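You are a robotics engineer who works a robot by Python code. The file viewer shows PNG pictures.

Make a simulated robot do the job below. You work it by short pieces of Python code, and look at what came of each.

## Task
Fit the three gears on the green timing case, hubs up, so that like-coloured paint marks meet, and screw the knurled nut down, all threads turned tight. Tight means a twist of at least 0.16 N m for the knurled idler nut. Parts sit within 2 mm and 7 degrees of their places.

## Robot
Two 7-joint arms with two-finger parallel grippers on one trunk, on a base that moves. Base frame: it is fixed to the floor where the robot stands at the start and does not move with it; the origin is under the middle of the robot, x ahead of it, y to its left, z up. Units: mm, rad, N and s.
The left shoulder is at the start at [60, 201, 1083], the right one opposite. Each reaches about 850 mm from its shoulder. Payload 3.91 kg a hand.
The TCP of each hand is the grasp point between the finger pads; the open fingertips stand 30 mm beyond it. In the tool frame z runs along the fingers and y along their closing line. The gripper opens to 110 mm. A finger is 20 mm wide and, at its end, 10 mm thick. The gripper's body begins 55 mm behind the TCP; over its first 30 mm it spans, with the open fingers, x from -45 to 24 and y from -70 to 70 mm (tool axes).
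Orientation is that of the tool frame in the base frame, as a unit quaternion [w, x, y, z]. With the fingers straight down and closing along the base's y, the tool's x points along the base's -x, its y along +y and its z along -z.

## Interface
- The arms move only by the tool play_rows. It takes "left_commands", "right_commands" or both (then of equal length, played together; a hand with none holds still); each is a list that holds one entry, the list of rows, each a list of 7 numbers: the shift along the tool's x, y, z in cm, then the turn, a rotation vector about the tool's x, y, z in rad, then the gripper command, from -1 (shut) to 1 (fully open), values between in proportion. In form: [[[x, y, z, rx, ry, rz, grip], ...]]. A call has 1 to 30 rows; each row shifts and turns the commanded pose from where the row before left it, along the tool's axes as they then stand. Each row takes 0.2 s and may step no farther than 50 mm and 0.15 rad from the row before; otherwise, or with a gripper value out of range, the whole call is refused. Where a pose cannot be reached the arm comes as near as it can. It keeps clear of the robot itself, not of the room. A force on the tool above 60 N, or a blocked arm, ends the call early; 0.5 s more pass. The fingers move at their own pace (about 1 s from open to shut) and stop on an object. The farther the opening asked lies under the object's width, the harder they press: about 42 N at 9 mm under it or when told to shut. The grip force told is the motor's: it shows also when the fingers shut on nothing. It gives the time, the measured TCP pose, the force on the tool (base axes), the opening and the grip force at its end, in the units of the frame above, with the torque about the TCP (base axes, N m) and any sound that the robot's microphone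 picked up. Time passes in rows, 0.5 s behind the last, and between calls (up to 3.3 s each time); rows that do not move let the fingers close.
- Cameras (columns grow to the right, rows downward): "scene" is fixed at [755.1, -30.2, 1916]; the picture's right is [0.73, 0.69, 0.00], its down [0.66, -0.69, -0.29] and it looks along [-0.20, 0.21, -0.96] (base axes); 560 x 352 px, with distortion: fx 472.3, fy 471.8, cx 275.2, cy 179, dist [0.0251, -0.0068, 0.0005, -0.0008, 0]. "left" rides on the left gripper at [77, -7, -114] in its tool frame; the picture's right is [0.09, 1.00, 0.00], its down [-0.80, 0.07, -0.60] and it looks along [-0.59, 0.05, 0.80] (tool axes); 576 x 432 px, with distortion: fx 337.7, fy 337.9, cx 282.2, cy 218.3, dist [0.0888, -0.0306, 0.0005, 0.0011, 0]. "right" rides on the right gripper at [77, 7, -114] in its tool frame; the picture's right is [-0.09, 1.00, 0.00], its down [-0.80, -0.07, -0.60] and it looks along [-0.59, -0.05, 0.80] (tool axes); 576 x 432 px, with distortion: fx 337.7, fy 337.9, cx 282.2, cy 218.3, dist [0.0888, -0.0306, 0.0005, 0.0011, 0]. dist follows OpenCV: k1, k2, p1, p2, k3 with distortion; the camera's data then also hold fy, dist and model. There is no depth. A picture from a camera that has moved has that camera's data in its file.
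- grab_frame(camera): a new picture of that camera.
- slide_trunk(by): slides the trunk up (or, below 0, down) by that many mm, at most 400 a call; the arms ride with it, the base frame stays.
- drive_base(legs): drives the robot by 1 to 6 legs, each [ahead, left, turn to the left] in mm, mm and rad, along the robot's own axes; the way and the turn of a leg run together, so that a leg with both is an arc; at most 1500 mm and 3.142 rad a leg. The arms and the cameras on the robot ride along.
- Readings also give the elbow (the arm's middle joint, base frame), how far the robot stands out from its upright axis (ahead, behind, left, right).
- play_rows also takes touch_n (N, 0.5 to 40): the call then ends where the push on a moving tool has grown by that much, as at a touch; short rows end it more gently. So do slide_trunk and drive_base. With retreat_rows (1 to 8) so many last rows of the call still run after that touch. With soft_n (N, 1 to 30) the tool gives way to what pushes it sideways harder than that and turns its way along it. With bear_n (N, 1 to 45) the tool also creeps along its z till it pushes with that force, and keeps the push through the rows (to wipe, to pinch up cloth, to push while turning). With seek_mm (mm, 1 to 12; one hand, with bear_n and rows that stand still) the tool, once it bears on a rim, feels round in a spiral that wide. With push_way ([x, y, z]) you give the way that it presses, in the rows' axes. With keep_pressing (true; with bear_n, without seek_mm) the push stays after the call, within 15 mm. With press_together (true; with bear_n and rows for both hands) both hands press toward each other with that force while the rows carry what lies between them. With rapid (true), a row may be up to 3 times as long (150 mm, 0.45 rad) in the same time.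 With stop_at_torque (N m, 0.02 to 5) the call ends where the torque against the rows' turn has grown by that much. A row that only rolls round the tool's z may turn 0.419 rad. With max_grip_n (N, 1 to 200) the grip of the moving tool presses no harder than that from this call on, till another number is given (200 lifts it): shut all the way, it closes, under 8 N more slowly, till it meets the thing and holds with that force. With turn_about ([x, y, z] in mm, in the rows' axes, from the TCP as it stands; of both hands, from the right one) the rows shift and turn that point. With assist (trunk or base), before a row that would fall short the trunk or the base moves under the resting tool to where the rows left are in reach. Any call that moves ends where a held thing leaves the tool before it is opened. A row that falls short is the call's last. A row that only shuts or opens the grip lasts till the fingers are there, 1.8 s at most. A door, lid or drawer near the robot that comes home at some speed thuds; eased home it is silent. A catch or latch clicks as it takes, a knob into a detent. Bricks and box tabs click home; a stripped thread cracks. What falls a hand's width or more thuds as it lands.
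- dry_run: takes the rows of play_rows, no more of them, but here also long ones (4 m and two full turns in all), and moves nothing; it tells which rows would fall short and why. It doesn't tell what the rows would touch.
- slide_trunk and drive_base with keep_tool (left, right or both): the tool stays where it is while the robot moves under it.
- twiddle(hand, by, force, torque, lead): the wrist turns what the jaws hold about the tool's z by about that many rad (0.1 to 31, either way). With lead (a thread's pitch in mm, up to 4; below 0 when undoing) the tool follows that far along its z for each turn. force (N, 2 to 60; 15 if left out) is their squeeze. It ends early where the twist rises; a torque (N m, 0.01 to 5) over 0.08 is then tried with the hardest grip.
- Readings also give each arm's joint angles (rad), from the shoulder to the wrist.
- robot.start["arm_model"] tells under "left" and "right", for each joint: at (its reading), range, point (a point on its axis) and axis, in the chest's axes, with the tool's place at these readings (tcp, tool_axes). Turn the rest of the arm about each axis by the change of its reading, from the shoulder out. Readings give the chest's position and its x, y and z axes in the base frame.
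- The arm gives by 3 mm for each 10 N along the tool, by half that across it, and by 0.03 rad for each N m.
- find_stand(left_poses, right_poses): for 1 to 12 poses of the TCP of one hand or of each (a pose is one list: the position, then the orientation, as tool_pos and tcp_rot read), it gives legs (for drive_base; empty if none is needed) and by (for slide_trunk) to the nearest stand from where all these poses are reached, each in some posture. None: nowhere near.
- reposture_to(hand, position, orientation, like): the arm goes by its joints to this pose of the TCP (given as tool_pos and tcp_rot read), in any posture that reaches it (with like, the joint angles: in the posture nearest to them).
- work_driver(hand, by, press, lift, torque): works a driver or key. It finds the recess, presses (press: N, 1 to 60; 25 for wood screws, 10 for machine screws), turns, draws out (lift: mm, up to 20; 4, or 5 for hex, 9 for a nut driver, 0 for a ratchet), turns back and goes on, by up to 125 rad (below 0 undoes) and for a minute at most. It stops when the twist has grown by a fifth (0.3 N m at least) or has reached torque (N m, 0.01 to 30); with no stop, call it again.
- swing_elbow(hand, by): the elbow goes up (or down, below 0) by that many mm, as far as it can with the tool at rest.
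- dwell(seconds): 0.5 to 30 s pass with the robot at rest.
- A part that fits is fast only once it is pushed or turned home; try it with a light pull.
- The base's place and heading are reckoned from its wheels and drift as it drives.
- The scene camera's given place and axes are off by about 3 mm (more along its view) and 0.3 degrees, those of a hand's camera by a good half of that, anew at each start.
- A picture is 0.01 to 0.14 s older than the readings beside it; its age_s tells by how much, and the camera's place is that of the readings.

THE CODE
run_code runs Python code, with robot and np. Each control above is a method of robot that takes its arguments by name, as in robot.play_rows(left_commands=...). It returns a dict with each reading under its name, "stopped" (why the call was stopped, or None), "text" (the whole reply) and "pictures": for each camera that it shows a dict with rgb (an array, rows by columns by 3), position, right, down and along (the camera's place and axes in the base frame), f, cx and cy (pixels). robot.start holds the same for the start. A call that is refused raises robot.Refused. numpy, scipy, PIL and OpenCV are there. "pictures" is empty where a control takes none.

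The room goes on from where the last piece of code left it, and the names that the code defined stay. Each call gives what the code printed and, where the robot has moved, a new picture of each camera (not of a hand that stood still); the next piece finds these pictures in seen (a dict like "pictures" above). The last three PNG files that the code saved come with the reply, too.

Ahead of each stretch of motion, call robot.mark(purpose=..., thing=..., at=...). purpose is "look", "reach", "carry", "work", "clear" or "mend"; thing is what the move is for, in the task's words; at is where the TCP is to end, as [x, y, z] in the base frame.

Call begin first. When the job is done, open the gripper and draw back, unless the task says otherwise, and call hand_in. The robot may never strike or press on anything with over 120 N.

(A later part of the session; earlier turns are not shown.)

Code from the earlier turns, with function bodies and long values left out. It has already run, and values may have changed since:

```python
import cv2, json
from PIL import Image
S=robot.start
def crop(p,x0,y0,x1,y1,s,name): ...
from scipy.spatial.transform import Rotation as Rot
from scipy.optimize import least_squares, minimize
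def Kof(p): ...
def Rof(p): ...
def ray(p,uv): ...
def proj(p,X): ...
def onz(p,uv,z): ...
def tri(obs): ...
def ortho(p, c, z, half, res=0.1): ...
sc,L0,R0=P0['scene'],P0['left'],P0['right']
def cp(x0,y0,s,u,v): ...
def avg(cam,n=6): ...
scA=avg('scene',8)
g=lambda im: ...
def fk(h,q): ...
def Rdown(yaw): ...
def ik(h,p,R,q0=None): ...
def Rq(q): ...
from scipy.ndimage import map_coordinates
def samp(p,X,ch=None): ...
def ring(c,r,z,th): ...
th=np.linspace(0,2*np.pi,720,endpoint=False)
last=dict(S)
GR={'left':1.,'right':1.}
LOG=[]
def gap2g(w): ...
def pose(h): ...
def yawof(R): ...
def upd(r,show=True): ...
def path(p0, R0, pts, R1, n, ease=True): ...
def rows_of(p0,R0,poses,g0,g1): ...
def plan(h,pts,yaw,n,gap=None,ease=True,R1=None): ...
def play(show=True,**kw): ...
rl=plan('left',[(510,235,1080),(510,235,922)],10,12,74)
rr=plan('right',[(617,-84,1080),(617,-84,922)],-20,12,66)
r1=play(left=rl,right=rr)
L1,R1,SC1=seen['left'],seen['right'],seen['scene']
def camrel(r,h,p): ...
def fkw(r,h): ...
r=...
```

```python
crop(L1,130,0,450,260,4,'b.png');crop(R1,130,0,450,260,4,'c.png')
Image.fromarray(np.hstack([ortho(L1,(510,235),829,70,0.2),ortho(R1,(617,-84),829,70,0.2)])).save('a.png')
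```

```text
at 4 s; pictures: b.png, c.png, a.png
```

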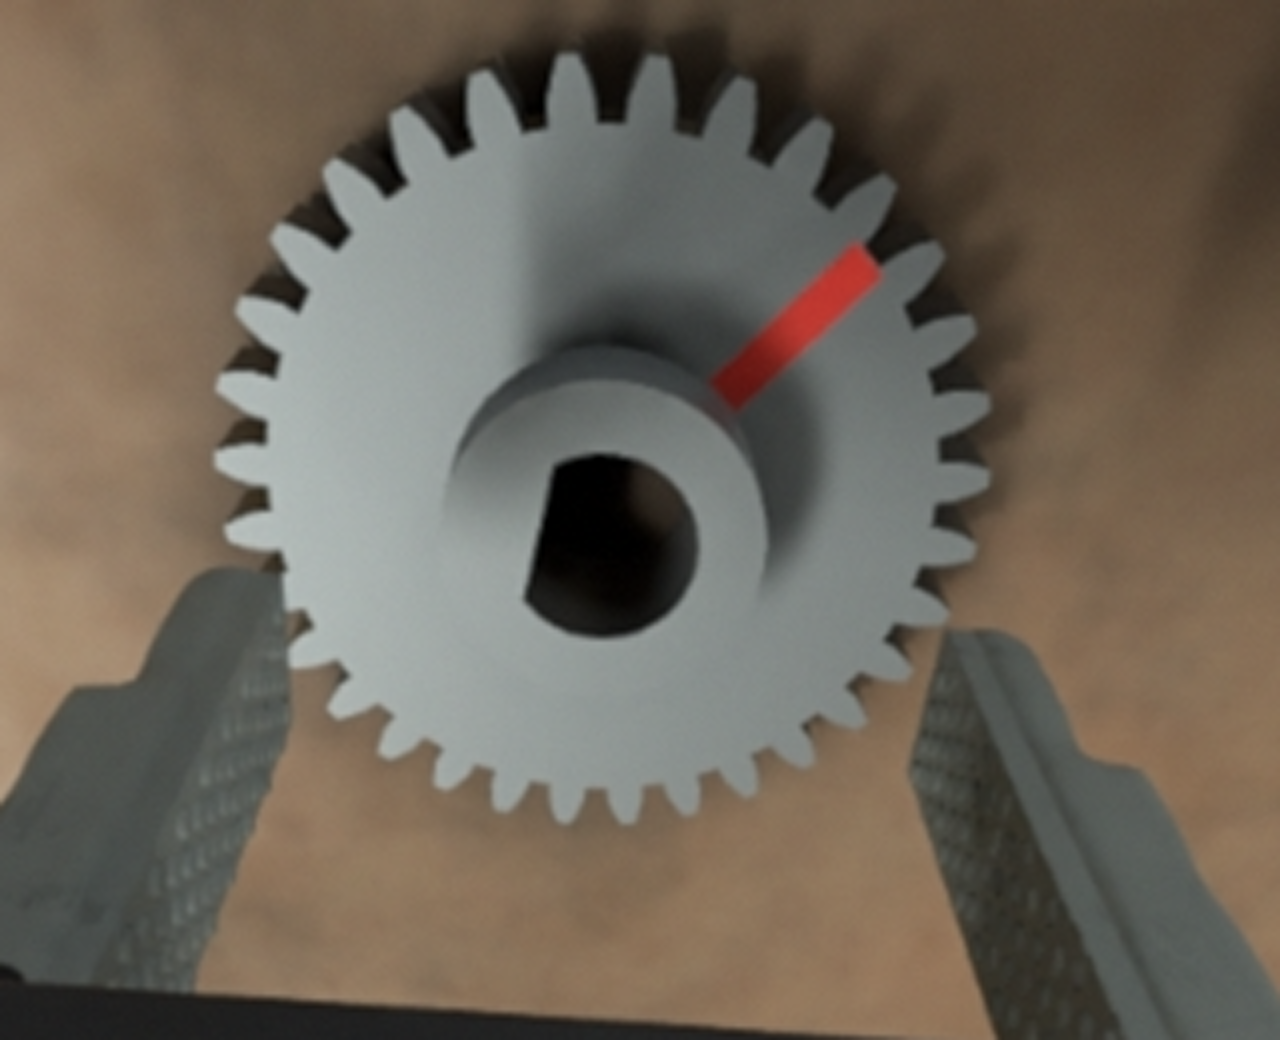

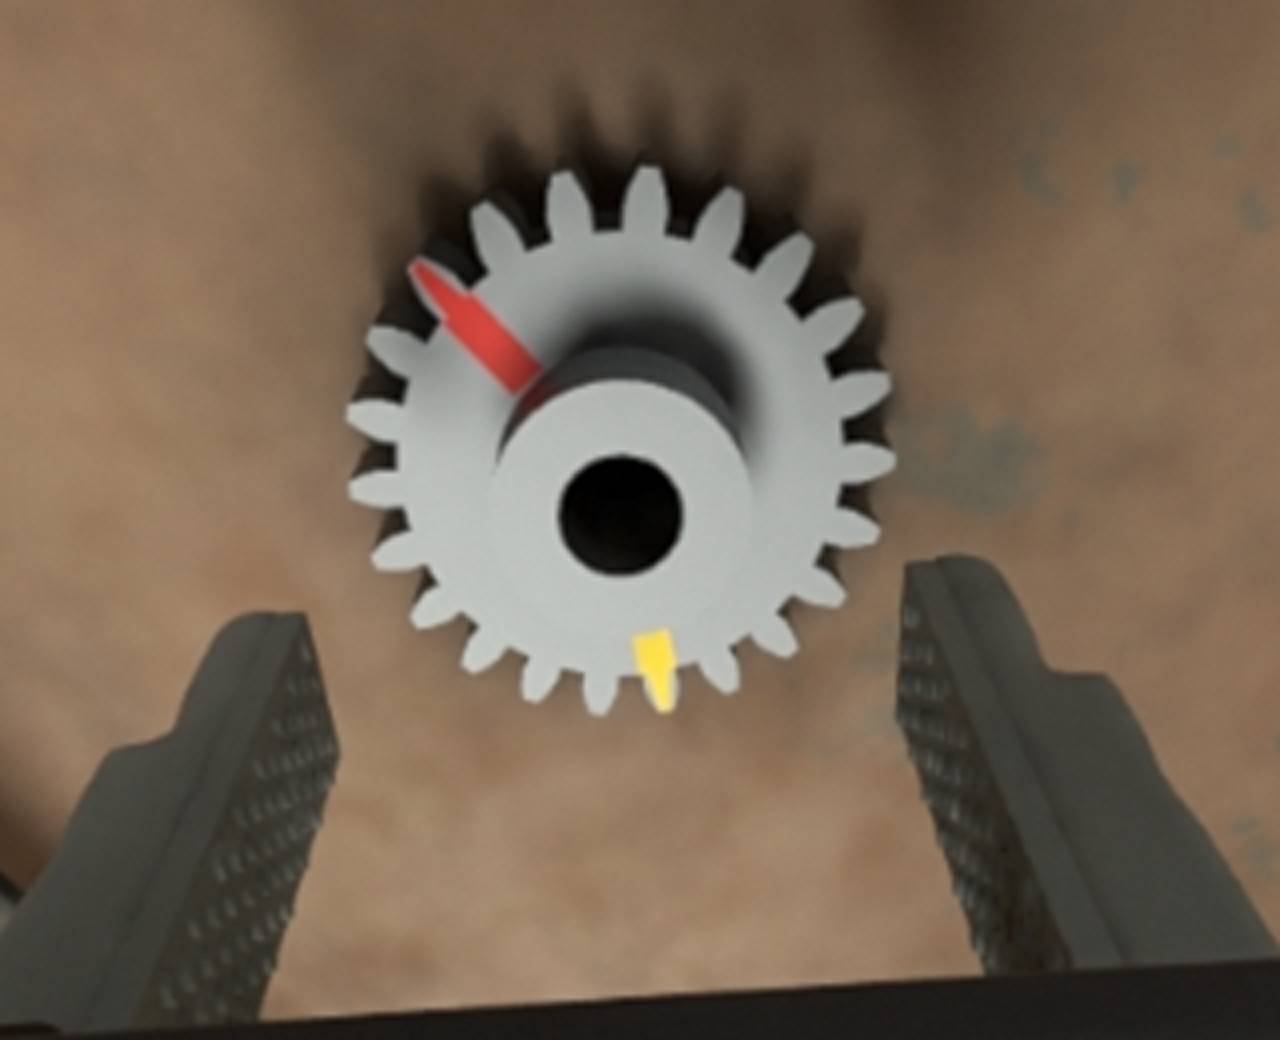

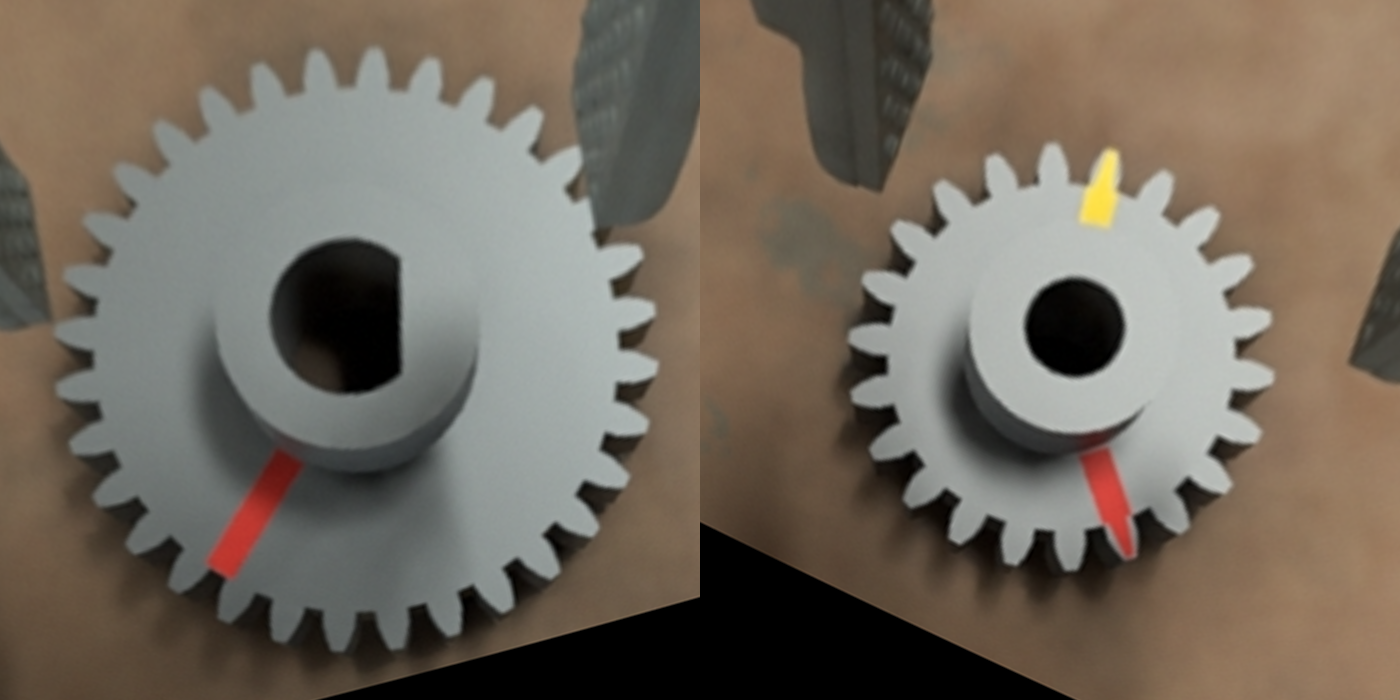

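```python
from scipy.ndimage import gaussian_filter
MNT={'left':dict(position=np.array([77.,-7,-114]),right=[0.0872,0.9962,0],down=[-0.8013,0.0701,-0.5942],along=[-0.5919,0.0518,0.8043]),
     'right':dict(position=np.array([77.,7,-114]),right=[-0.0872,0.9962,0],down=[-0.8013,-0.0701,-0.5942],along=[-0.5919,-0.0518,0.8043])}
FL=np.diag([-1.,1,-1])
def hcam(h,p):
    # camera in the 'hand frame': origin TCP, x ahead (away from camera), y left, z up
    q=dict(p)
    for k,v in MNT[h].items(): q[k]=FL@np.array(v)
    return q
def chan(p,mode):
    im=p['rgb'].astype(float)
    return {'b':im[...,2],'g':im.mean(2),'r':im[...,0],'max':im.max(2)}[mode]
def edgefit(p,model,x0,mode='b',rng=(4,2.5,1.5,1.5),thr=4,free=None,name=None,zoom=5,prior=None):
    # model(x)->(pts, pts_outside, polarity): polarity +1 inside brighter, -1 darker, 0 any
    I=chan(p,mode) if isinstance(mode,str) else mode
    x=np.array(x0,float); free=list(range(len(x))) if free is None else list(free)
    for R in rng:
        A,B,pol=model(x); a=proj(p,A); b=proj(p,B)
        N=B-A; T=np.cross([0,0,1.],N); t=proj(p,A+T)-a; n=np.c_[t[:,1],-t[:,0]]; n/=np.linalg.norm(n,axis=1,keepdims=True); n*=np.sign(((b-a)*n).sum(1))[:,None]
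        s=np.arange(-R-.6,R+.61,.1); P=a[:,None]+s[None,:,None]*n[:,None]
        v=map_coordinates(I,[P[...,1],P[...,0]],order=3,mode='nearest')
        d=(v[:,:-12]-v[:,12:]); d=np.where(pol[:,None]==0,abs(d),d*pol[:,None]); k=d.argmax(1); st=d.max(1)
        ok=(st>thr)&(k>0)&(k<d.shape[1]-1)&(a[:,0]>2)&(a[:,1]>2)&(a[:,0]<I.shape[1]-3)&(a[:,1]<I.shape[0]-3)
        e=a+s[6:-6][k][:,None]*n; w=np.sqrt(np.minimum(st,25).clip(0)/25)
        def f(y):
            z=x.copy();z[free]=y
            r=(((proj(p,model(z)[0])-e)*n).sum(1)*w)[ok]
            return r if prior is None else np.r_[r,prior(z)]
        r=least_squares(f,x[free],loss='cauchy',f_scale=0.3 if R<3 else 1.0); x[free]=r.x
    if name:
        a=proj(p,model(x)[0]); x0_,y0_=np.maximum(a.min(0)-12,0).astype(int); x1,y1=(a.max(0)+12).astype(int)
        im=cv2.resize(p['rgb'][y0_:y1,x0_:x1],None,fx=zoom,fy=zoom,interpolation=cv2.INTER_CUBIC)
        for q,o in zip(a,ok): cv2.circle(im,tuple(((q-[x0_,y0_]+.5)*zoom-.5).round().astype(int).tolist()),1,(0,255,0) if o else (255,0,255),-1)
        Image.fromarray(im).save(name)
    return x,int(ok.sum()),float(np.median(abs(r.fun)))
def circ(c,r,z,n,pol,a0=0,a1=360):
    t=np.radians(np.linspace(a0,a1,n,endpoint=(a1-a0<360))); return ring(c,r,z,t),ring(c,r+.2,z,t),np.full(n,pol)
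def cat(*L): return tuple(np.concatenate(x) for x in zip(*L))
def teeth(c,z,ph,N,dw=0,m=3.5,dr=0,dt=0):
    rp=N*m/2; rb=rp*np.cos(np.radians(20)); inv=lambda a:np.tan(a)-a
    hw=lambda r:np.pi/2/N+inv(np.radians(20))-inv(np.arccos(min(1,rb/r)))+dw/r
    A=[];B=[]
    for r in (rp-2,rp-.5,rp+1,rp+2.2):
        for s in (-1,1):
            a=r*np.exp(1j*s*hw(r)); t=(r+.01)*np.exp(1j*s*hw(r+.01))-a; A.append(a);B.append(a+.2*s*1j*t/abs(t))
    A.append(rp+m+dt);B.append(rp+m+dt+.2)
    for o in (-.5,.5):
        rr=rp-1.25*m+dr; e=np.exp(1j*(np.pi/N+o/rr)); A.append(rr*e);B.append((rr+.2)*e)
    E=np.exp(1j*(np.radians(ph)+2*np.pi*np.arange(N)/N))[:,None]
    A=(np.array(A)*E).ravel();B=(np.array(B)*E).ravel()
    f=lambda Z:np.c_[c[0]+Z.real,c[1]+Z.imag,np.full(len(Z),z)]
    return f(A),f(B),np.ones(len(A))
def dshape(c,z,r,d,ang,pol,n=50):
    ha=np.degrees(np.arccos(np.clip(d/r,-1,1))); u=np.array([np.cos(np.radians(ang)),np.sin(np.radians(ang)),0]); v=np.array([-u[1],u[0],0])
    L=np.sqrt(max(r*r-d*d,1e-6)); A=np.array([c[0],c[1],z])+d*u+np.linspace(-.8,.8,n//2)[:,None]*L*v
    return cat(circ(c,r,z,n,pol,ang+ha+8,ang+360-ha-8),(A,A+.2*u,np.full(len(A),pol)))
def tilt(M,c,ax,ay):
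    R=Rot.from_rotvec(np.radians([ax,ay,0])).as_matrix(); c=np.array(c); return ((M[0]-c)@R.T+c,(M[1]-c)@R.T+c,M[2])
def toH(h,X,r=None):
    r=r or last; return FL@Rq(r[h+'_tcp_rot']).T@(np.array(X,float)-np.array(r[h+'_tool_pos']))
def toW(h,X,r=None):
    r=r or last; return Rq(r[h+'_tcp_rot'])@FL@np.array(X,float)+np.array(r[h+'_tool_pos'])
gm=lambda N:(lambda x:tilt(teeth(x[:2],x[2],x[3],N,x[4],3.5,x[5],0),x[:3],x[6],x[7]))
hl,hr=hcam('left',L1),hcam('right',R1)
xb=edgefit(hl,gm(32),[*toH('left',(510,234,831)),-3.45-9.8,-.3,0,0,0],name='a.png');print(xb,toW('left',xb[0][:3]))
xi=edgefit(hr,gm(22),[*toH('right',(615.5,-84,831)),2.5+20,-.3,0,0,0],mode='max',name='b.png');print(xi,toW('right',xi[0][:3]))
c=xb[0]; d=edgefit(hl,lambda x:cat(dshape(x[:2],x[2],x[3],x[4],x[5],-1),circ(x[:2],x[6],x[2],30,1,100,240)),[c[0],c[1],c[2]+16,14.3,10,-100,24],free=[1,2,3,4,5,6]);print(d)
c=xi[0]; d=edgefit(hr,lambda x:cat(circ(x[:2],x[3],x[2],50,-1),circ(x[:2],x[4],x[2],30,1,110,250)),[c[0],c[1],c[2]+16,9.2,19.5],free=[1,2,3,4]);print(d)
print('L tips',onz(hl,[cp(130,0,4,*a) for a in [(283,574),(291,720),(945,631),(909,773)]],-30))
print('R tips',onz(hr,[cp(130,0,4,*a) for a in [(303,613),(340,755),(906,563),(896,708)]],-30))
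```

```text
(array([  3.032,  -1.274, -90.957, -13.341,  -0.049,   0.119,   0.023,  -0.099]), 346, 0.0973083701559431) [508.442 233.327 831.531]
(array([ -1.788,   1.841, -91.393,  22.643,  -0.072,   0.077,   0.017,   0.185]), 242, 0.09845082509731409) [615.163 -83.01  833.308]
(array([  3.032,  -1.251, -75.027,  14.142,   9.575, -99.17 ,  24.145]), 105, 0.09741991602600968)
(array([ -1.788,   1.843, -75.287,   9.016,  19.149]), 79, 0.0973523898786462)
L tips [[ -9.877 -38.273 -30.   ]
 [  9.064 -38.457 -30.   ]
 [ -9.447  37.906 -30.   ]
 [  9.984  38.069 -30.   ]]
R tips [[-11.46  -34.305 -30.   ]
 [  7.676 -34.059 -30.   ]
 [-11.508  34.614 -30.   ]
 [  7.037  34.295 -30.   ]]
at 4 s; pictures: a.png, b.png
```

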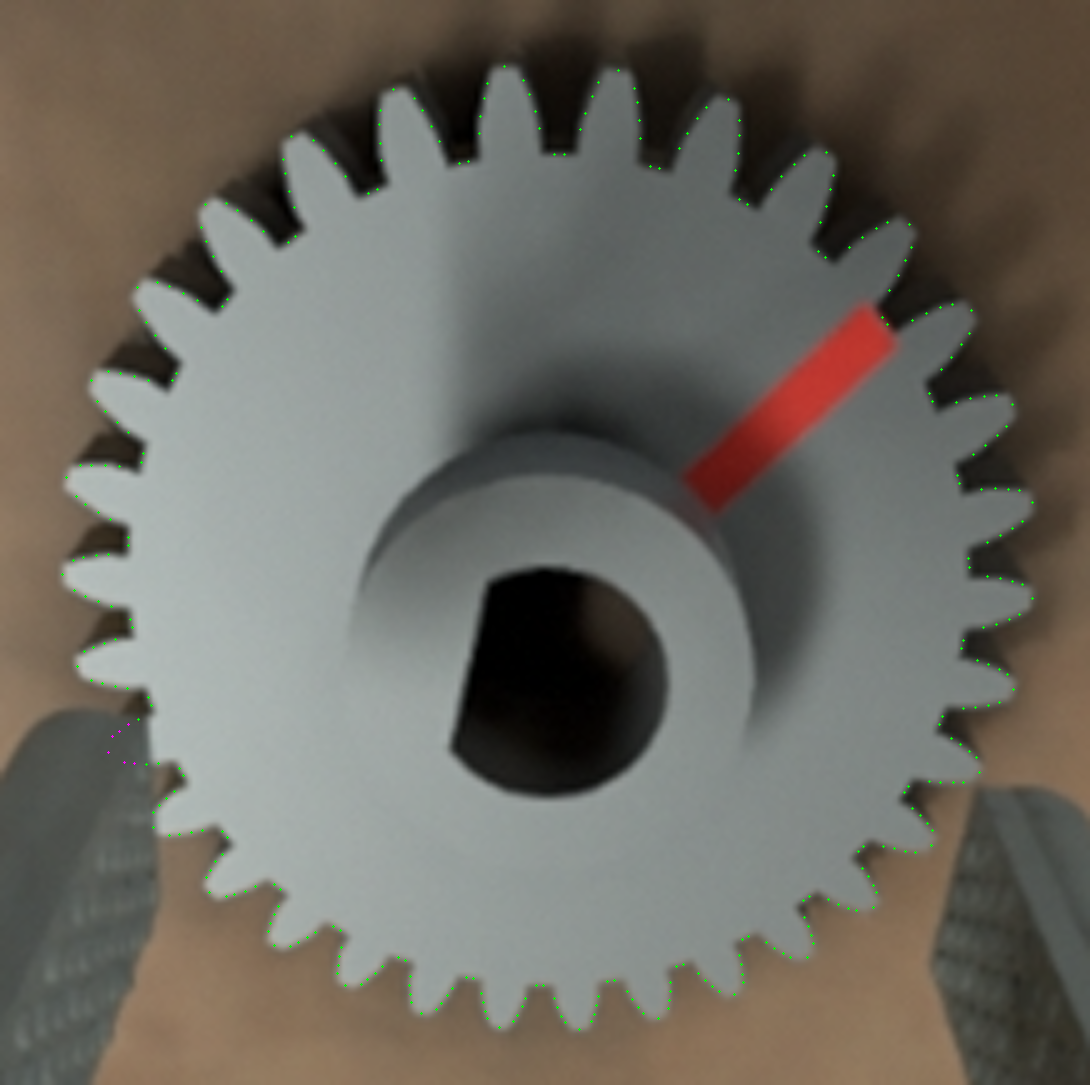

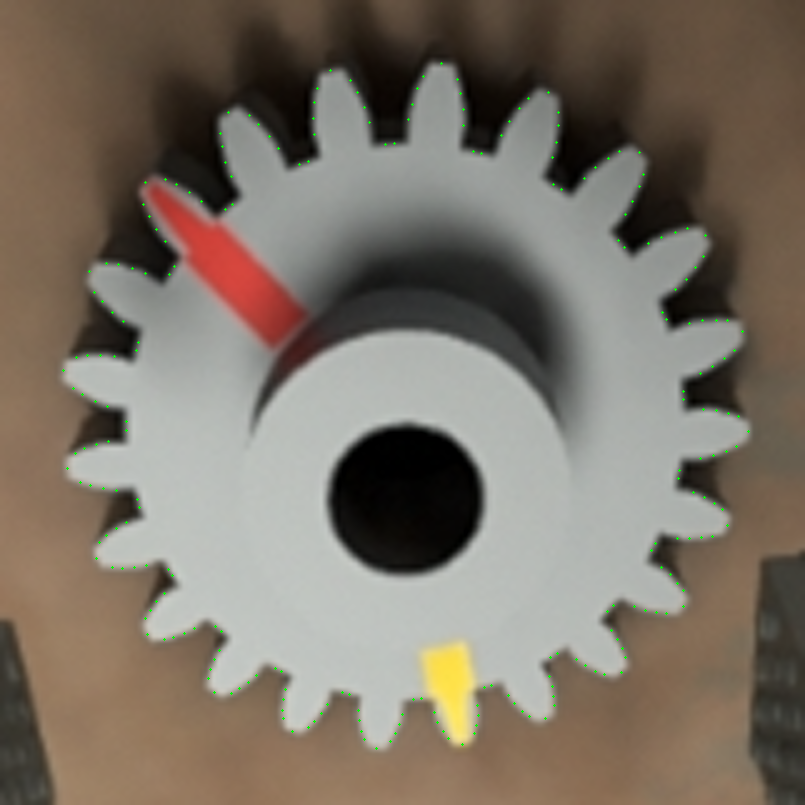

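```python
x=edgefit(L0,gm(32),[509,234,830,-3.45,-.05,.1,0,0],free=[0,1,2,3,4],rng=(2,1.5,1,1));print(x)
x=edgefit(L1,gm(32),[509,234,830,-3.45,-.05,.1,0,0],free=[0,1,2,3,4]);print(x)
x=edgefit(R0,gm(22),[616,-84,830,2.5,-.05,.1,0,0],free=[0,1,2,3,4],rng=(2,1.5,1,1));print(x)
x=edgefit(R1,gm(22),[615,-86,832,2.5,-.05,.1,0,0],free=[0,1,2,3,4]);print(x)
def cr(p,x0,y0,w,h,s): return cv2.resize(g(p['rgb'][y0:y0+h,x0:x0+w]),None,fx=s,fy=s,interpolation=cv2.INTER_CUBIC)
Image.fromarray(np.hstack([cr(L0,140,130,40,80,8),cr(L1,180,130,40,80,8),cr(L1,345,130,40,80,8),cr(L0,380,130,40,80,8)])).save('a.png')
Image.fromarray(np.hstack([cr(R0,145,125,40,80,8),cr(R1,190,125,40,80,8),cr(R1,340,125,40,80,8),cr(R0,385,125,40,80,8)])).save('b.png')
```

```text
(array([509.633, 234.319, 830.021,  -3.484,   0.112,   0.1  ,   0.   ,   0.   ]), 352, 0.09993374918297138)
(array([508.846, 233.478, 832.102,  -3.537,  -0.056,   0.1  ,   0.   ,   0.   ]), 346, 0.09915209807091388)
(array([615.296, -84.591, 831.79 ,   2.402,   0.144,   0.1  ,   0.   ,   0.   ]), 237, 0.10122062532121551)
(array([614.397, -85.787, 832.425,   2.592,  -0.046,   0.1  ,   0.   ,   0.   ]), 242, 0.09924174772923217)
at 4 s; pictures: a.png, b.png
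```

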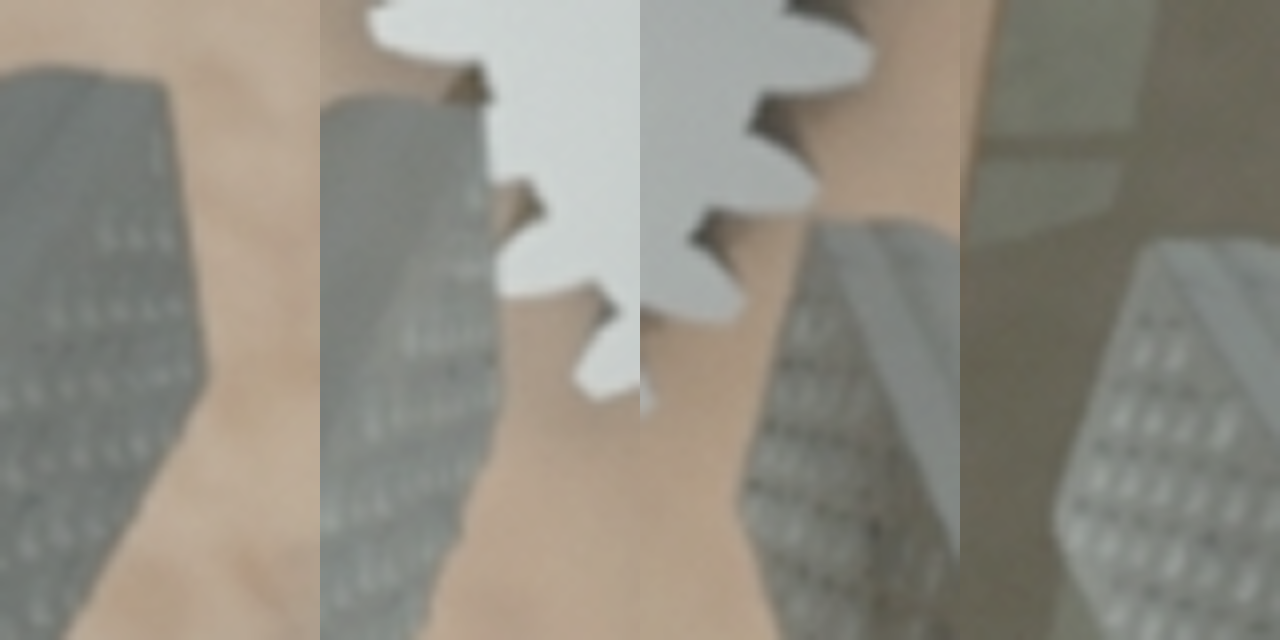

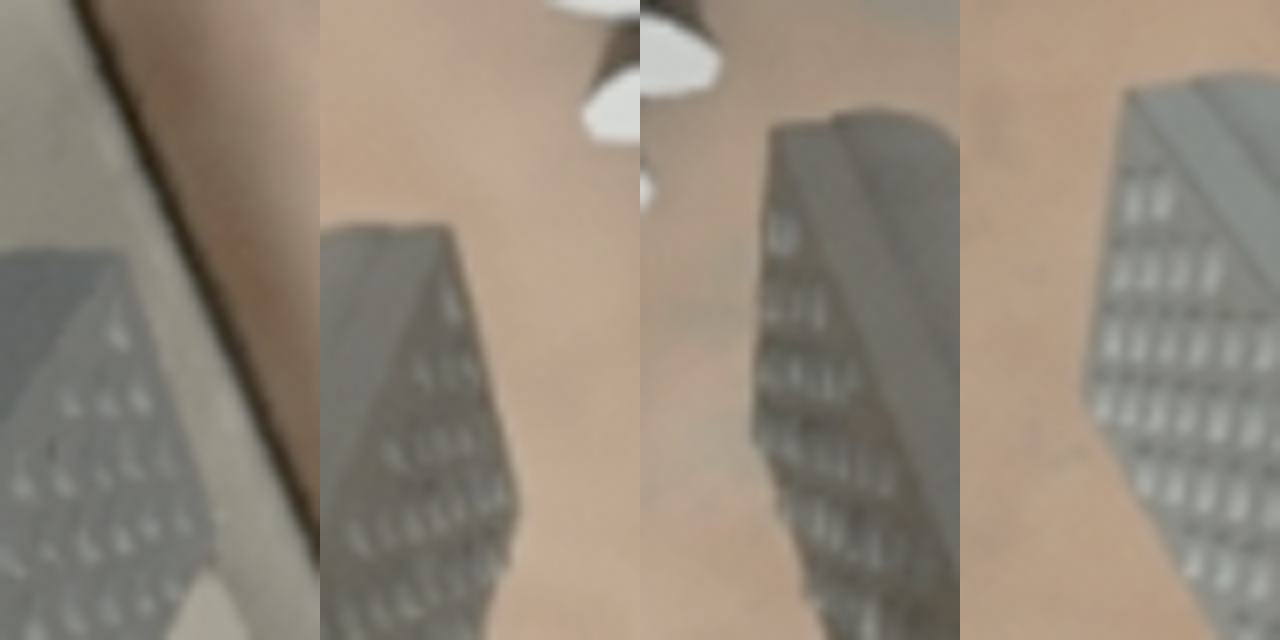

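```python
def tips(h,pts,z=-30):
    X=onz(hcam(h,L0),pts,z); print(h,X[:,:2].round(2).tolist(),'mid',X.mean(0).round(2),'gap',(X[2:,1].mean()-X[:2,1].mean()).round(2))
tips('left',[cp(140,130,8,167,84),cp(140,130,8,208,386),cp(380,130,8,1144-960,241),cp(380,130,8,1053-960,521)])
tips('left',[cp(180,130,8,484-320,108),cp(180,130,8,503-320,408),cp(345,130,8,808-640,220),cp(345,130,8,735-640,506)])
tips('right',[cp(145,125,8,124,250),cp(145,125,8,217,529),cp(385,125,8,1123-960,91),cp(385,125,8,1081-960,394)])
tips('right',[cp(190,125,8,450-320,226),cp(190,125,8,520-320,510),cp(340,125,8,770-640,128),cp(340,125,8,752-640,428)])
```

```text
left [[-9.62, -55.81], [9.69, -55.93], [-9.6, 54.98], [9.62, 55.2]] mid [  0.02  -0.39 -30.  ] gap 110.96
left [[-9.89, -38.41], [9.59, -38.46], [-9.59, 37.72], [9.97, 37.84]] mid [  0.02  -0.32 -30.  ] gap 76.22
right [[-11.64, -55.31], [7.23, -55.4], [-11.49, 55.84], [7.54, 55.94]] mid [ -2.09   0.27 -30.  ] gap 111.24
right [[-11.47, -34.1], [7.64, -34.08], [-11.43, 34.48], [7.83, 34.3]] mid [ -1.86   0.15 -30.  ] gap 68.48
at 4 s; pictures: none, as the robot has not moved
```

```python
MNT['left']['position']=np.array([77.,-7+.35,-114]); MNT['right']['position']=np.array([77-1.95,7-.2,-114])
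def rel(h,d,n,dyaw=0,gap=None,pre=None,ease=True):
    # d in the hand frame
    p,R=pose(h); W=lambda v:p+R@FL@np.array(v,float)
    pts=([W(pre)] if pre is not None else [])+[W(d)]
    return plan(h,pts,None,n,gap,ease,R1=R@Rot.from_euler('z',-np.radians(dyaw)).as_matrix())
def still(g,n=1): return [[0,0,0,0,0,0,float(g)]]*n
rl=rel('left',(3.0,-.9,-58.5),5,pre=(3,-.9,-20))+still(GR['left'])+still(-1)
rr=rel('right',(.2,1.6,-58.9),5,pre=(.2,1.6,-20))+still(GR['right'])+still(-1)
r2=play(left=rl,right=rr)
```

```text
stopped: None clock 6.1
left [510.  234.1 863.9] yaw 9.76 z [-0.006 -0.001 -1.   ] F [-2.9, -0.9, 0.1] M [0.02, -0.1, 0.01] gap 47.3 42.2
right [618.2 -86.2 865.4] yaw -19.92 z [-0.002  0.    -1.   ] F [0.2, 0.7, -0.2] M [-0.12, 0.0, 0.0] gap 37.5 42.4
at 6 s; pictures: scene, right, left
```

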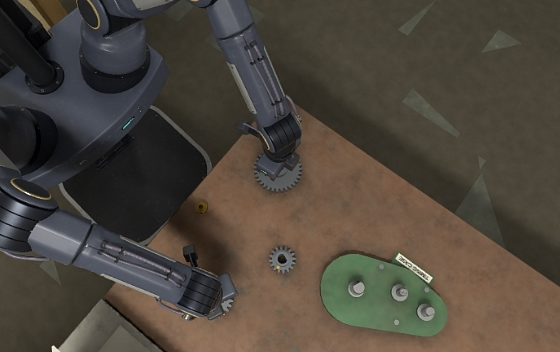

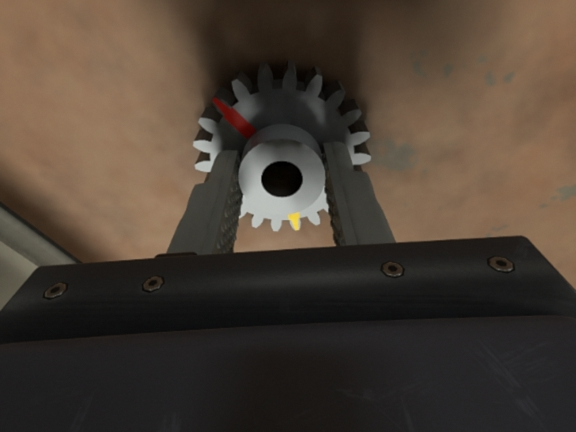

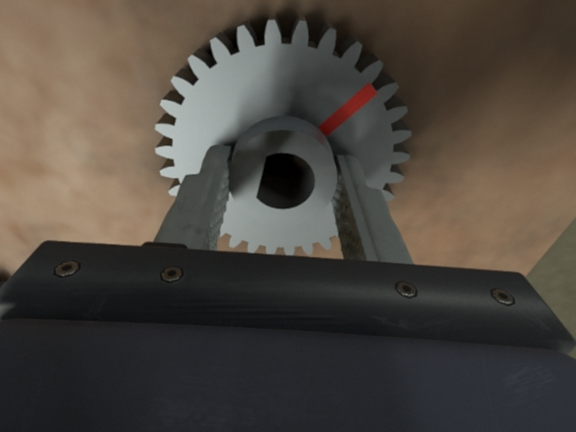

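```python
def held(h,p,N,x0,name=None,mode='max'):
    def m(x):
        A,B,pol=gm(N)(x); return A[keep],B[keep],pol[keep]
    hc=hcam(h,p); A=gm(N)(np.array(x0,float))[0]
    # drop points hidden by the fingers
    c=hc['position']; w=last[h+'_finger_gap']/2; keep=np.ones(len(A),bool)
    for t in np.linspace(0,.6,60):
        Q=A+(c-A)*t; keep&=~((abs(Q[:,0])<13)&(abs(Q[:,1])>w-2)&(abs(Q[:,1])<w+np.where(Q[:,2]<-10,13,20))&(Q[:,2]>-31))
    return edgefit(hc,m,x0,mode=mode,name=name,free=[0,1,2,3,4,6,7],zoom=4)
L2,R2=seen['left'],seen['right']
print(held('left',L2,32,[0,0,-32.5,-13.3,-.05,.1,0,0]));print(held('right',R2,22,[0,0,-32.5,22.6,-.05,.1,0,0]))
robot.mark(purpose='carry',thing='the big gear and the idler gear to the timing case',at=[834,149,900])
rl=plan('left',[(510,234,960),(515,280,1000)],-16,9)
rr=plan('right',[(618,-86,1010),(400,-230,1010)],20,9)
r3=play(left=rl,right=rr)
def simlegs(legs,s=(0.3,2.3,0)):
    x,y,a=s;out=[]
    for f_,l_,t_ in legs:
        for i in range(100):
            am=a+t_/200; x+=(f_*np.cos(am)-l_*np.sin(am))/100;y+=(f_*np.sin(am)+l_*np.cos(am))/100;a+=t_/100;out.append((x,y,a))
    return np.array(out)
tA=np.radians(6.2); lv=np.array([np.cos(tA),np.sin(tA)]); fv=np.array([lv[1],-lv[0]]); Cn=np.array([367.5,390])
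goal=Cn+325*lv-280*fv; print(goal)
sol=least_squares(lambda v:simlegs([[0,540,0],[v[0],v[1],tA-np.pi/2]])[-1,:2]-goal,[300,500]).x
legs=[[0,540,0],[float(sol[0]),float(sol[1]),float(tA-np.pi/2)]];print(legs)
tr=simlegs(legs)
def clr(pt,hx,hy):
    d=pt-tr[:,:2];c,s=np.cos(tr[:,2]),np.sin(tr[:,2]);q=np.c_[abs(d[:,0]*c+d[:,1]*s)-hx,abs(-d[:,0]*s+d[:,1]*c)-hy];return np.linalg.norm(q.clip(0),axis=1)
print(clr(np.array([390,357]),287,250)[::10].round(),clr(np.array([450,364]),287,250)[9::10].round(),clr(Cn,220,260).min())
```

```text
(array([ -1.036,  -0.013, -32.15 , -13.418,  -0.077,   0.1  ,   0.17 ,  -0.23 ]), 246, 0.09768830761346449)
(array([ -0.368,  -0.041, -32.559,  22.724,  -0.114,   0.1  ,   0.128,   0.047]), 151, 0.10042911718969051)
stopped: None clock 8.5
left [515.  279.4 999. ] yaw -15.74 z [ 0.006 -0.001 -1.   ] F [-0.8, -0.6, -10.9] M [-0.05, -0.03, 0.02] gap 47.3 41.8
right [ 394.6 -226.8 1009.8] yaw 19.81 z [ 0.004  0.003 -1.   ] F [-0.2, -0.2, -4.7] M [-0.01, 0.0, -0.03] gap 37.5 42.2
[660.359 703.462]
[[0, 540, 0], [420.1138122377523, 614.0446187957672, -1.4625859131712482]]
[143. 112. 103. 103. 103. 103. 103. 103. 103. 103. 101.  87.  73.  61.  50.  42.  35.  32.  38.  50.] [173. 163. 163. 163. 163. 163. 163. 163. 163. 163. 147. 130. 114.  98.  82.  68.  55.  44.  35.  28.] 56.84555696882813
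at 9 s; pictures: scene, right, left
```

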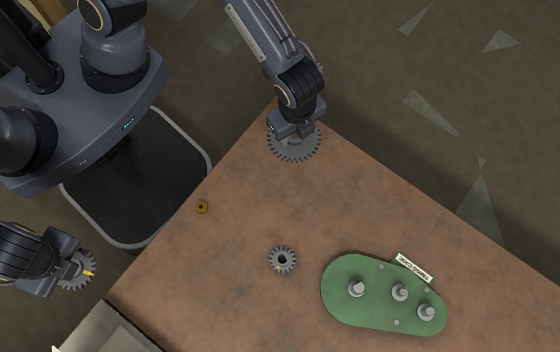

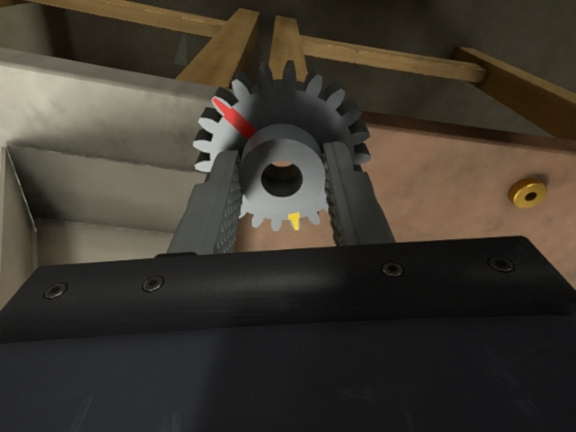

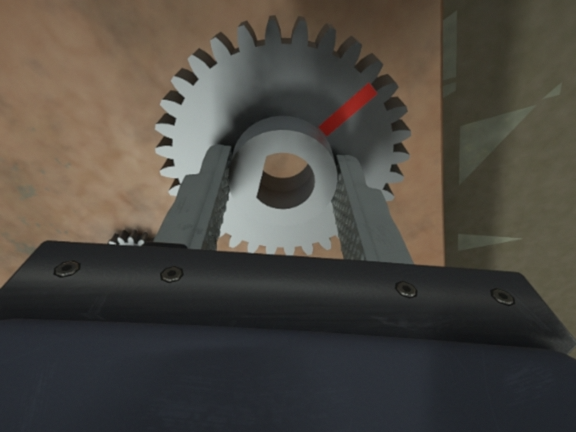

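```python
L3,R3=seen['left'],seen['right']
sol=least_squares(lambda v:simlegs([[0,620,0],[v[0],v[1],tA-np.pi/2]])[-1,:2]-goal,[300,500]).x
legs=[[0,620,0],[float(sol[0]),float(sol[1]),float(tA-np.pi/2)]];print(legs)
tr=simlegs(legs);print(clr(np.array([390,357]),287,250)[9::10].round(),clr(np.array([450,364]),287,250)[9::10].round())
r4=upd(robot.drive_base(legs=legs)); print(r4['text'])
```

```text
[[0, 620, 0], [478.6167273157141, 548.8420544344146, -1.4625859131712482]]
[111. 103. 103. 103. 103. 103. 103. 103. 103. 104.  95.  85.  77.  68.  62.  56.  54.  54.  57.  63.] [170. 163. 163. 163. 163. 163. 163. 163. 163. 163. 152. 140. 126. 112.  98.  83.  68.  54.  40.  28.]
stopped: None clock 15.9
left [990.3 201.1 998.6] yaw -99.33 z [ 0.001 -0.004 -1.   ] F [0.6, 0.1, -11.2] M [-0.01, -0.02, 0.0] gap 47.3 42.3
right [ 476.2  262.3 1009.3] yaw -63.60 z [ 0.003 -0.002 -1.   ] F [0.9, -0.4, -5.6] M [0.0, 0.0, 0.0] gap 37.5 42.3
clock: 15.9
left_tool_pos: [990.3, 201.1, 998.6]
left_tcp_rot: [0.002, 0.762, 0.647, -0.001]
left_ft_force: [0.6, 0.1, -11.2]
left_moment: [-0.01, -0.02, 0.0]
left_finger_gap: 47.3
left_finger_force: 42.3
left_joint angles: [0.094, 0.546, 0.042, 1.511, -0.422, 1.093, -0.138]
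left_elbow: [995.2, 483.2, 1346.7]
right_tool_pos: [476.2, 262.3, 1009.3]
right_tcp_rot: [0.002, 0.527, 0.85, 0.0]
right_ft_force: [0.9, -0.4, -5.6]
right_moment: [0.0, 0.0, 0.0]
right_finger_gap: 37.5
right_finger_force: 42.3
right_joint angles: [-0.021, 0.258, 0.052, 1.977, -0.442, 0.974, -0.01]
right_elbow: [363.7, 502.9, 1388.2]
trunk travel left (down, up): [-526.0, 64.0]
robot x, y, heading: [656.4, 683.3, -1.461]
stands out: [562.0, 287.0, 381.0, 378.0]
chest position: [656.2, 678.6, 1081.1]
chest axes: [[0.1137, -0.9935, -0.0029], [0.9935, 0.1137, -0.0004], [0.0007, -0.0029, 1.0]]
cut short: leg 2
at 16 s; pictures: scene, right, left
```

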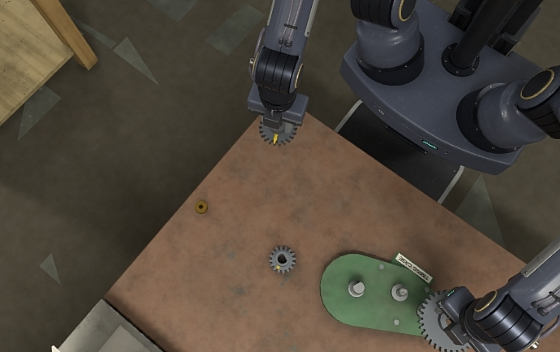

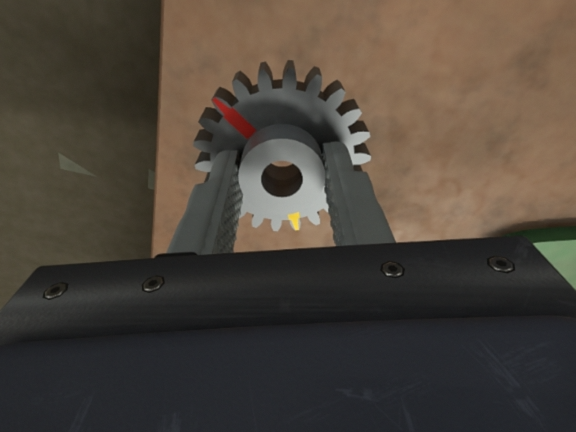

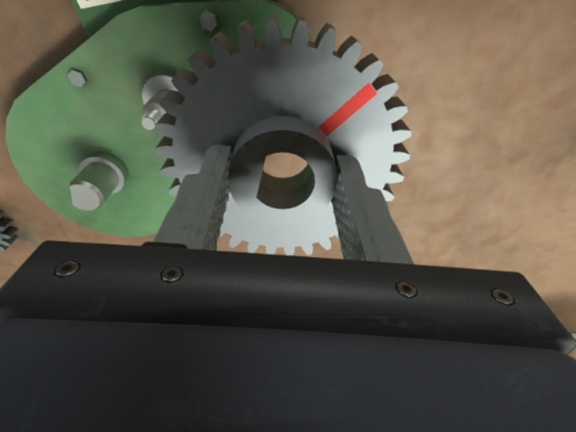

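```python
print({k:v for k,v in r4.items() if k not in S})
L4,R4,SC4=avg('left',4),seen['right'],avg('scene',4)
crop(L4,0,0,260,240,5,'a.png')
d=np.abs(SC4['rgb'].astype(float)/SC4['rgb'][200:240,280:380].mean()-scA['rgb']/scA['rgb'][200:240,280:380].mean())
Image.fromarray(cv2.resize((d*400).clip(0,255).astype(np.uint8),None,fx=2,fy=2)).save('b.png')
print(held('left',L4,32,[-1,0,-32.2,-13.4,-.05,.1,0,0]));print(held('right',R4,22,[0,0,-32.5,22.6,-.05,.1,0,0]))
```

```text
{'cut short': 'leg 2'}
(array([ -0.982,   0.035, -32.215, -13.412,  -0.101,   0.1  ,   0.19 ,  -0.343]), 183, 0.10103516812919901)
(array([ -0.278,  -0.048, -32.729,  22.748,  -0.108,   0.1  ,   0.094,   0.041]), 134, 0.10254492087215214)
at 16 s; pictures: a.png, b.png
```

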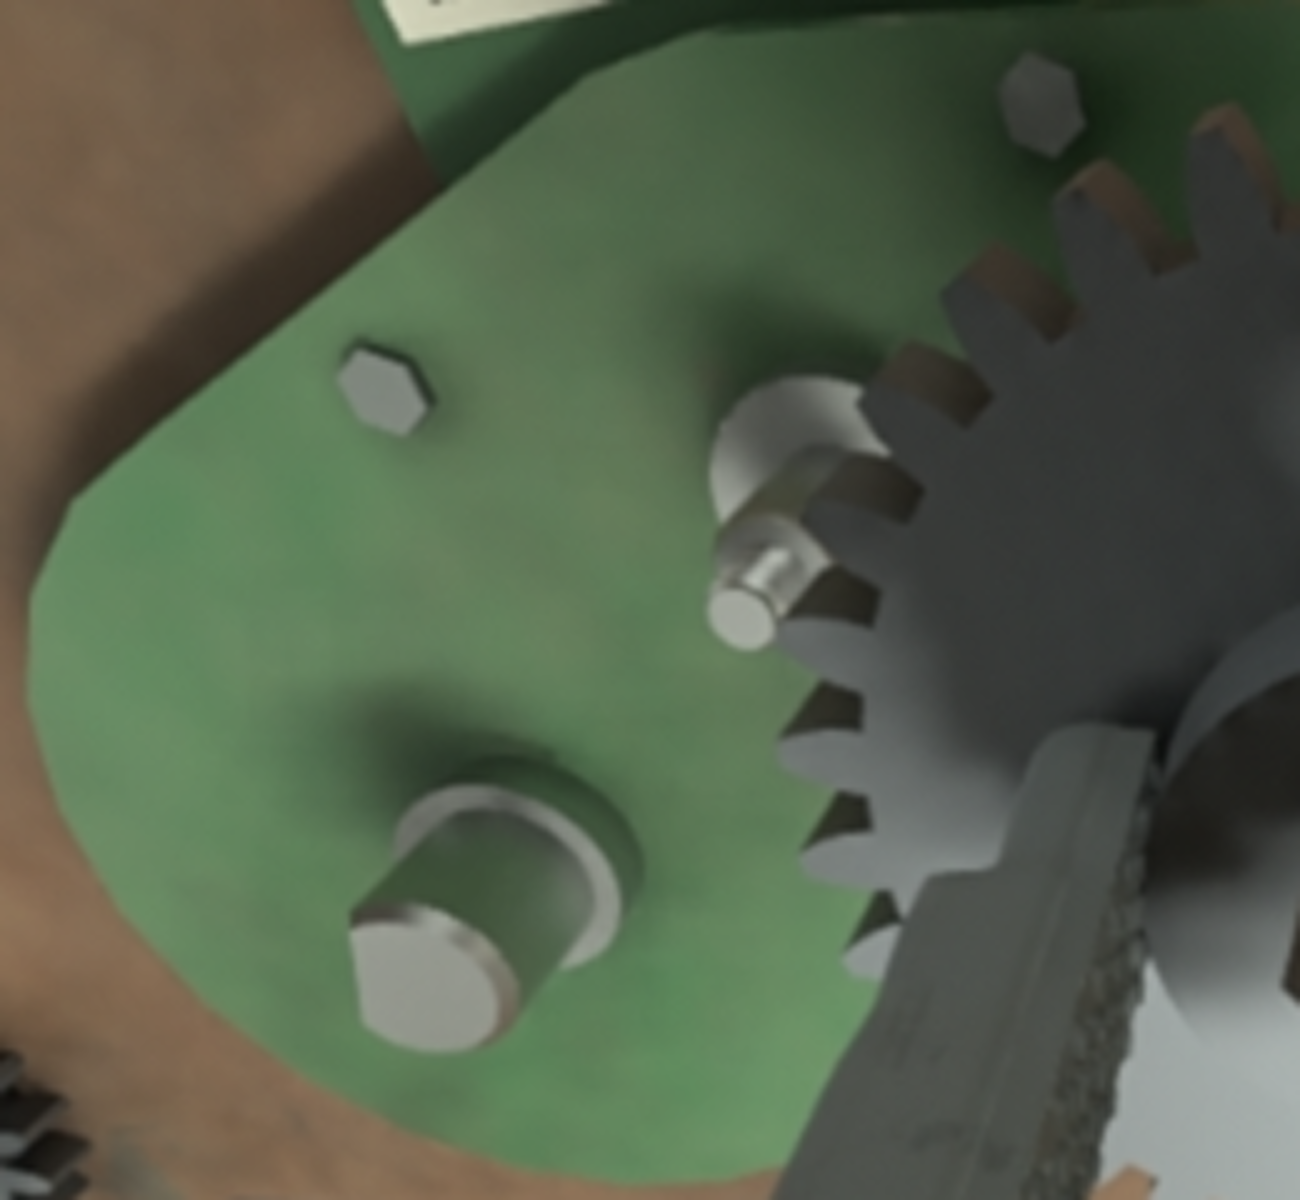

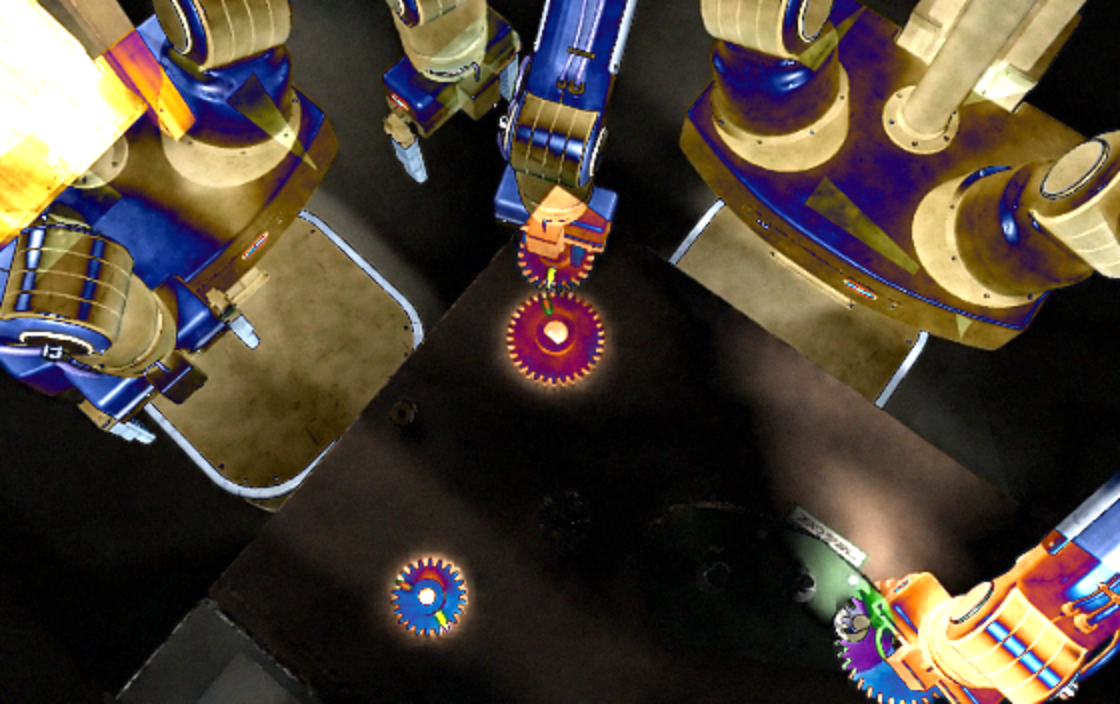

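```python
def grey(p):
    im=p['rgb'].astype(float); return im[...,2]
# scene-frame fits of the gears on the table (known z) and in the hands
for nm,p,N,x0 in [('big0',scA,32,[509.5,234,831.5,-3.45]),('idl0',scA,22,[617.5,-84,831.5,2.5]),('small0',scA,16,[668.5,83,831.5,3.1])]:
    print(nm,edgefit(p,gm(N),x0+[0,.1,0,0],free=[0,1,3,4],rng=(1.2,1,1,1)))
print(toW('left',(-1,0,-32.2)),toW('right',(-.3,0,-32.7)))
Image.fromarray(np.hstack([ortho(SC4,(990.5,202),966.4,70,0.2),ortho(SC4,(476,262.6),976.6,70,0.2)])).save('a.png')
obs={'bolt1':(cp(310,240,8,571,214),cp(0,0,5,383,391)),'bolt2':(cp(310,240,8,934,397),cp(0,0,5,1042,105)),
'camtop':(cp(310,240,8,391,380),cp(0,0,5,420,985)),'studtop':(cp(310,240,8,752,410),cp(0,0,5,741,617))}
for k,(a,b) in obs.items(): print(k,tri([(scA,a),(L4,b)]))
x=edgefit(L4,lambda x:dshape(x[:2],x[2],x[3],x[4],x[5],1),[*onz(L4,obs['camtop'][1],875)[0],12,8,160],free=[0,1,3,4,5],name='b.png',zoom=14);print(x)
x2=edgefit(scA,lambda x:dshape(x[:2],x[2],x[3],x[4],x[5],1),[*onz(scA,obs['camtop'][0],875)[0],12,8,160],free=[0,1,3,4,5],rng=(1.2,1,1));print(x2)
```

```text
big0 (array([510.638, 235.563, 831.5  ,  -3.435,  -0.189,   0.1  ,   0.   ,   0.   ]), 351, 0.09965377540471852)
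idl0 (array([618.103, -83.607, 831.5  ,   2.541,  -0.218,   0.1  ,   0.   ,   0.   ]), 241, 0.10051565434811055)
small0 (array([669.083,  82.677, 831.5  ,   3.284,  -0.345,   0.1  ,   0.   ,   0.   ]), 174, 0.10170788490358693)
[990.496 201.947 966.396] [476.178 262.5   976.599]
bolt1 (array([842.499, 221.173, 847.063]), [array([-0.1,  0.4]), array([-1.4, -1.1])])
bolt2 (array([945.925, 251.077, 849.931]), [array([0. , 0.3]), array([-0.8, -0.7])])
camtop (array([832.724, 145.125, 887.167]), [array([0. , 0.6]), array([-1.6, -0.8])])
studtop (array([904.873, 203.098, 897.901]), [array([0. , 0.2]), array([-0.7, -0.4])])
(array([823.432, 136.36 , 875.   ,  12.602,   8.518, 161.553]), 73, 0.08323896803613778)
(array([832.401, 148.246, 875.   ,  12.044,   8.112, 163.24 ]), 75, 0.017023441075517284)
at 16 s; pictures: a.png, b.png
```

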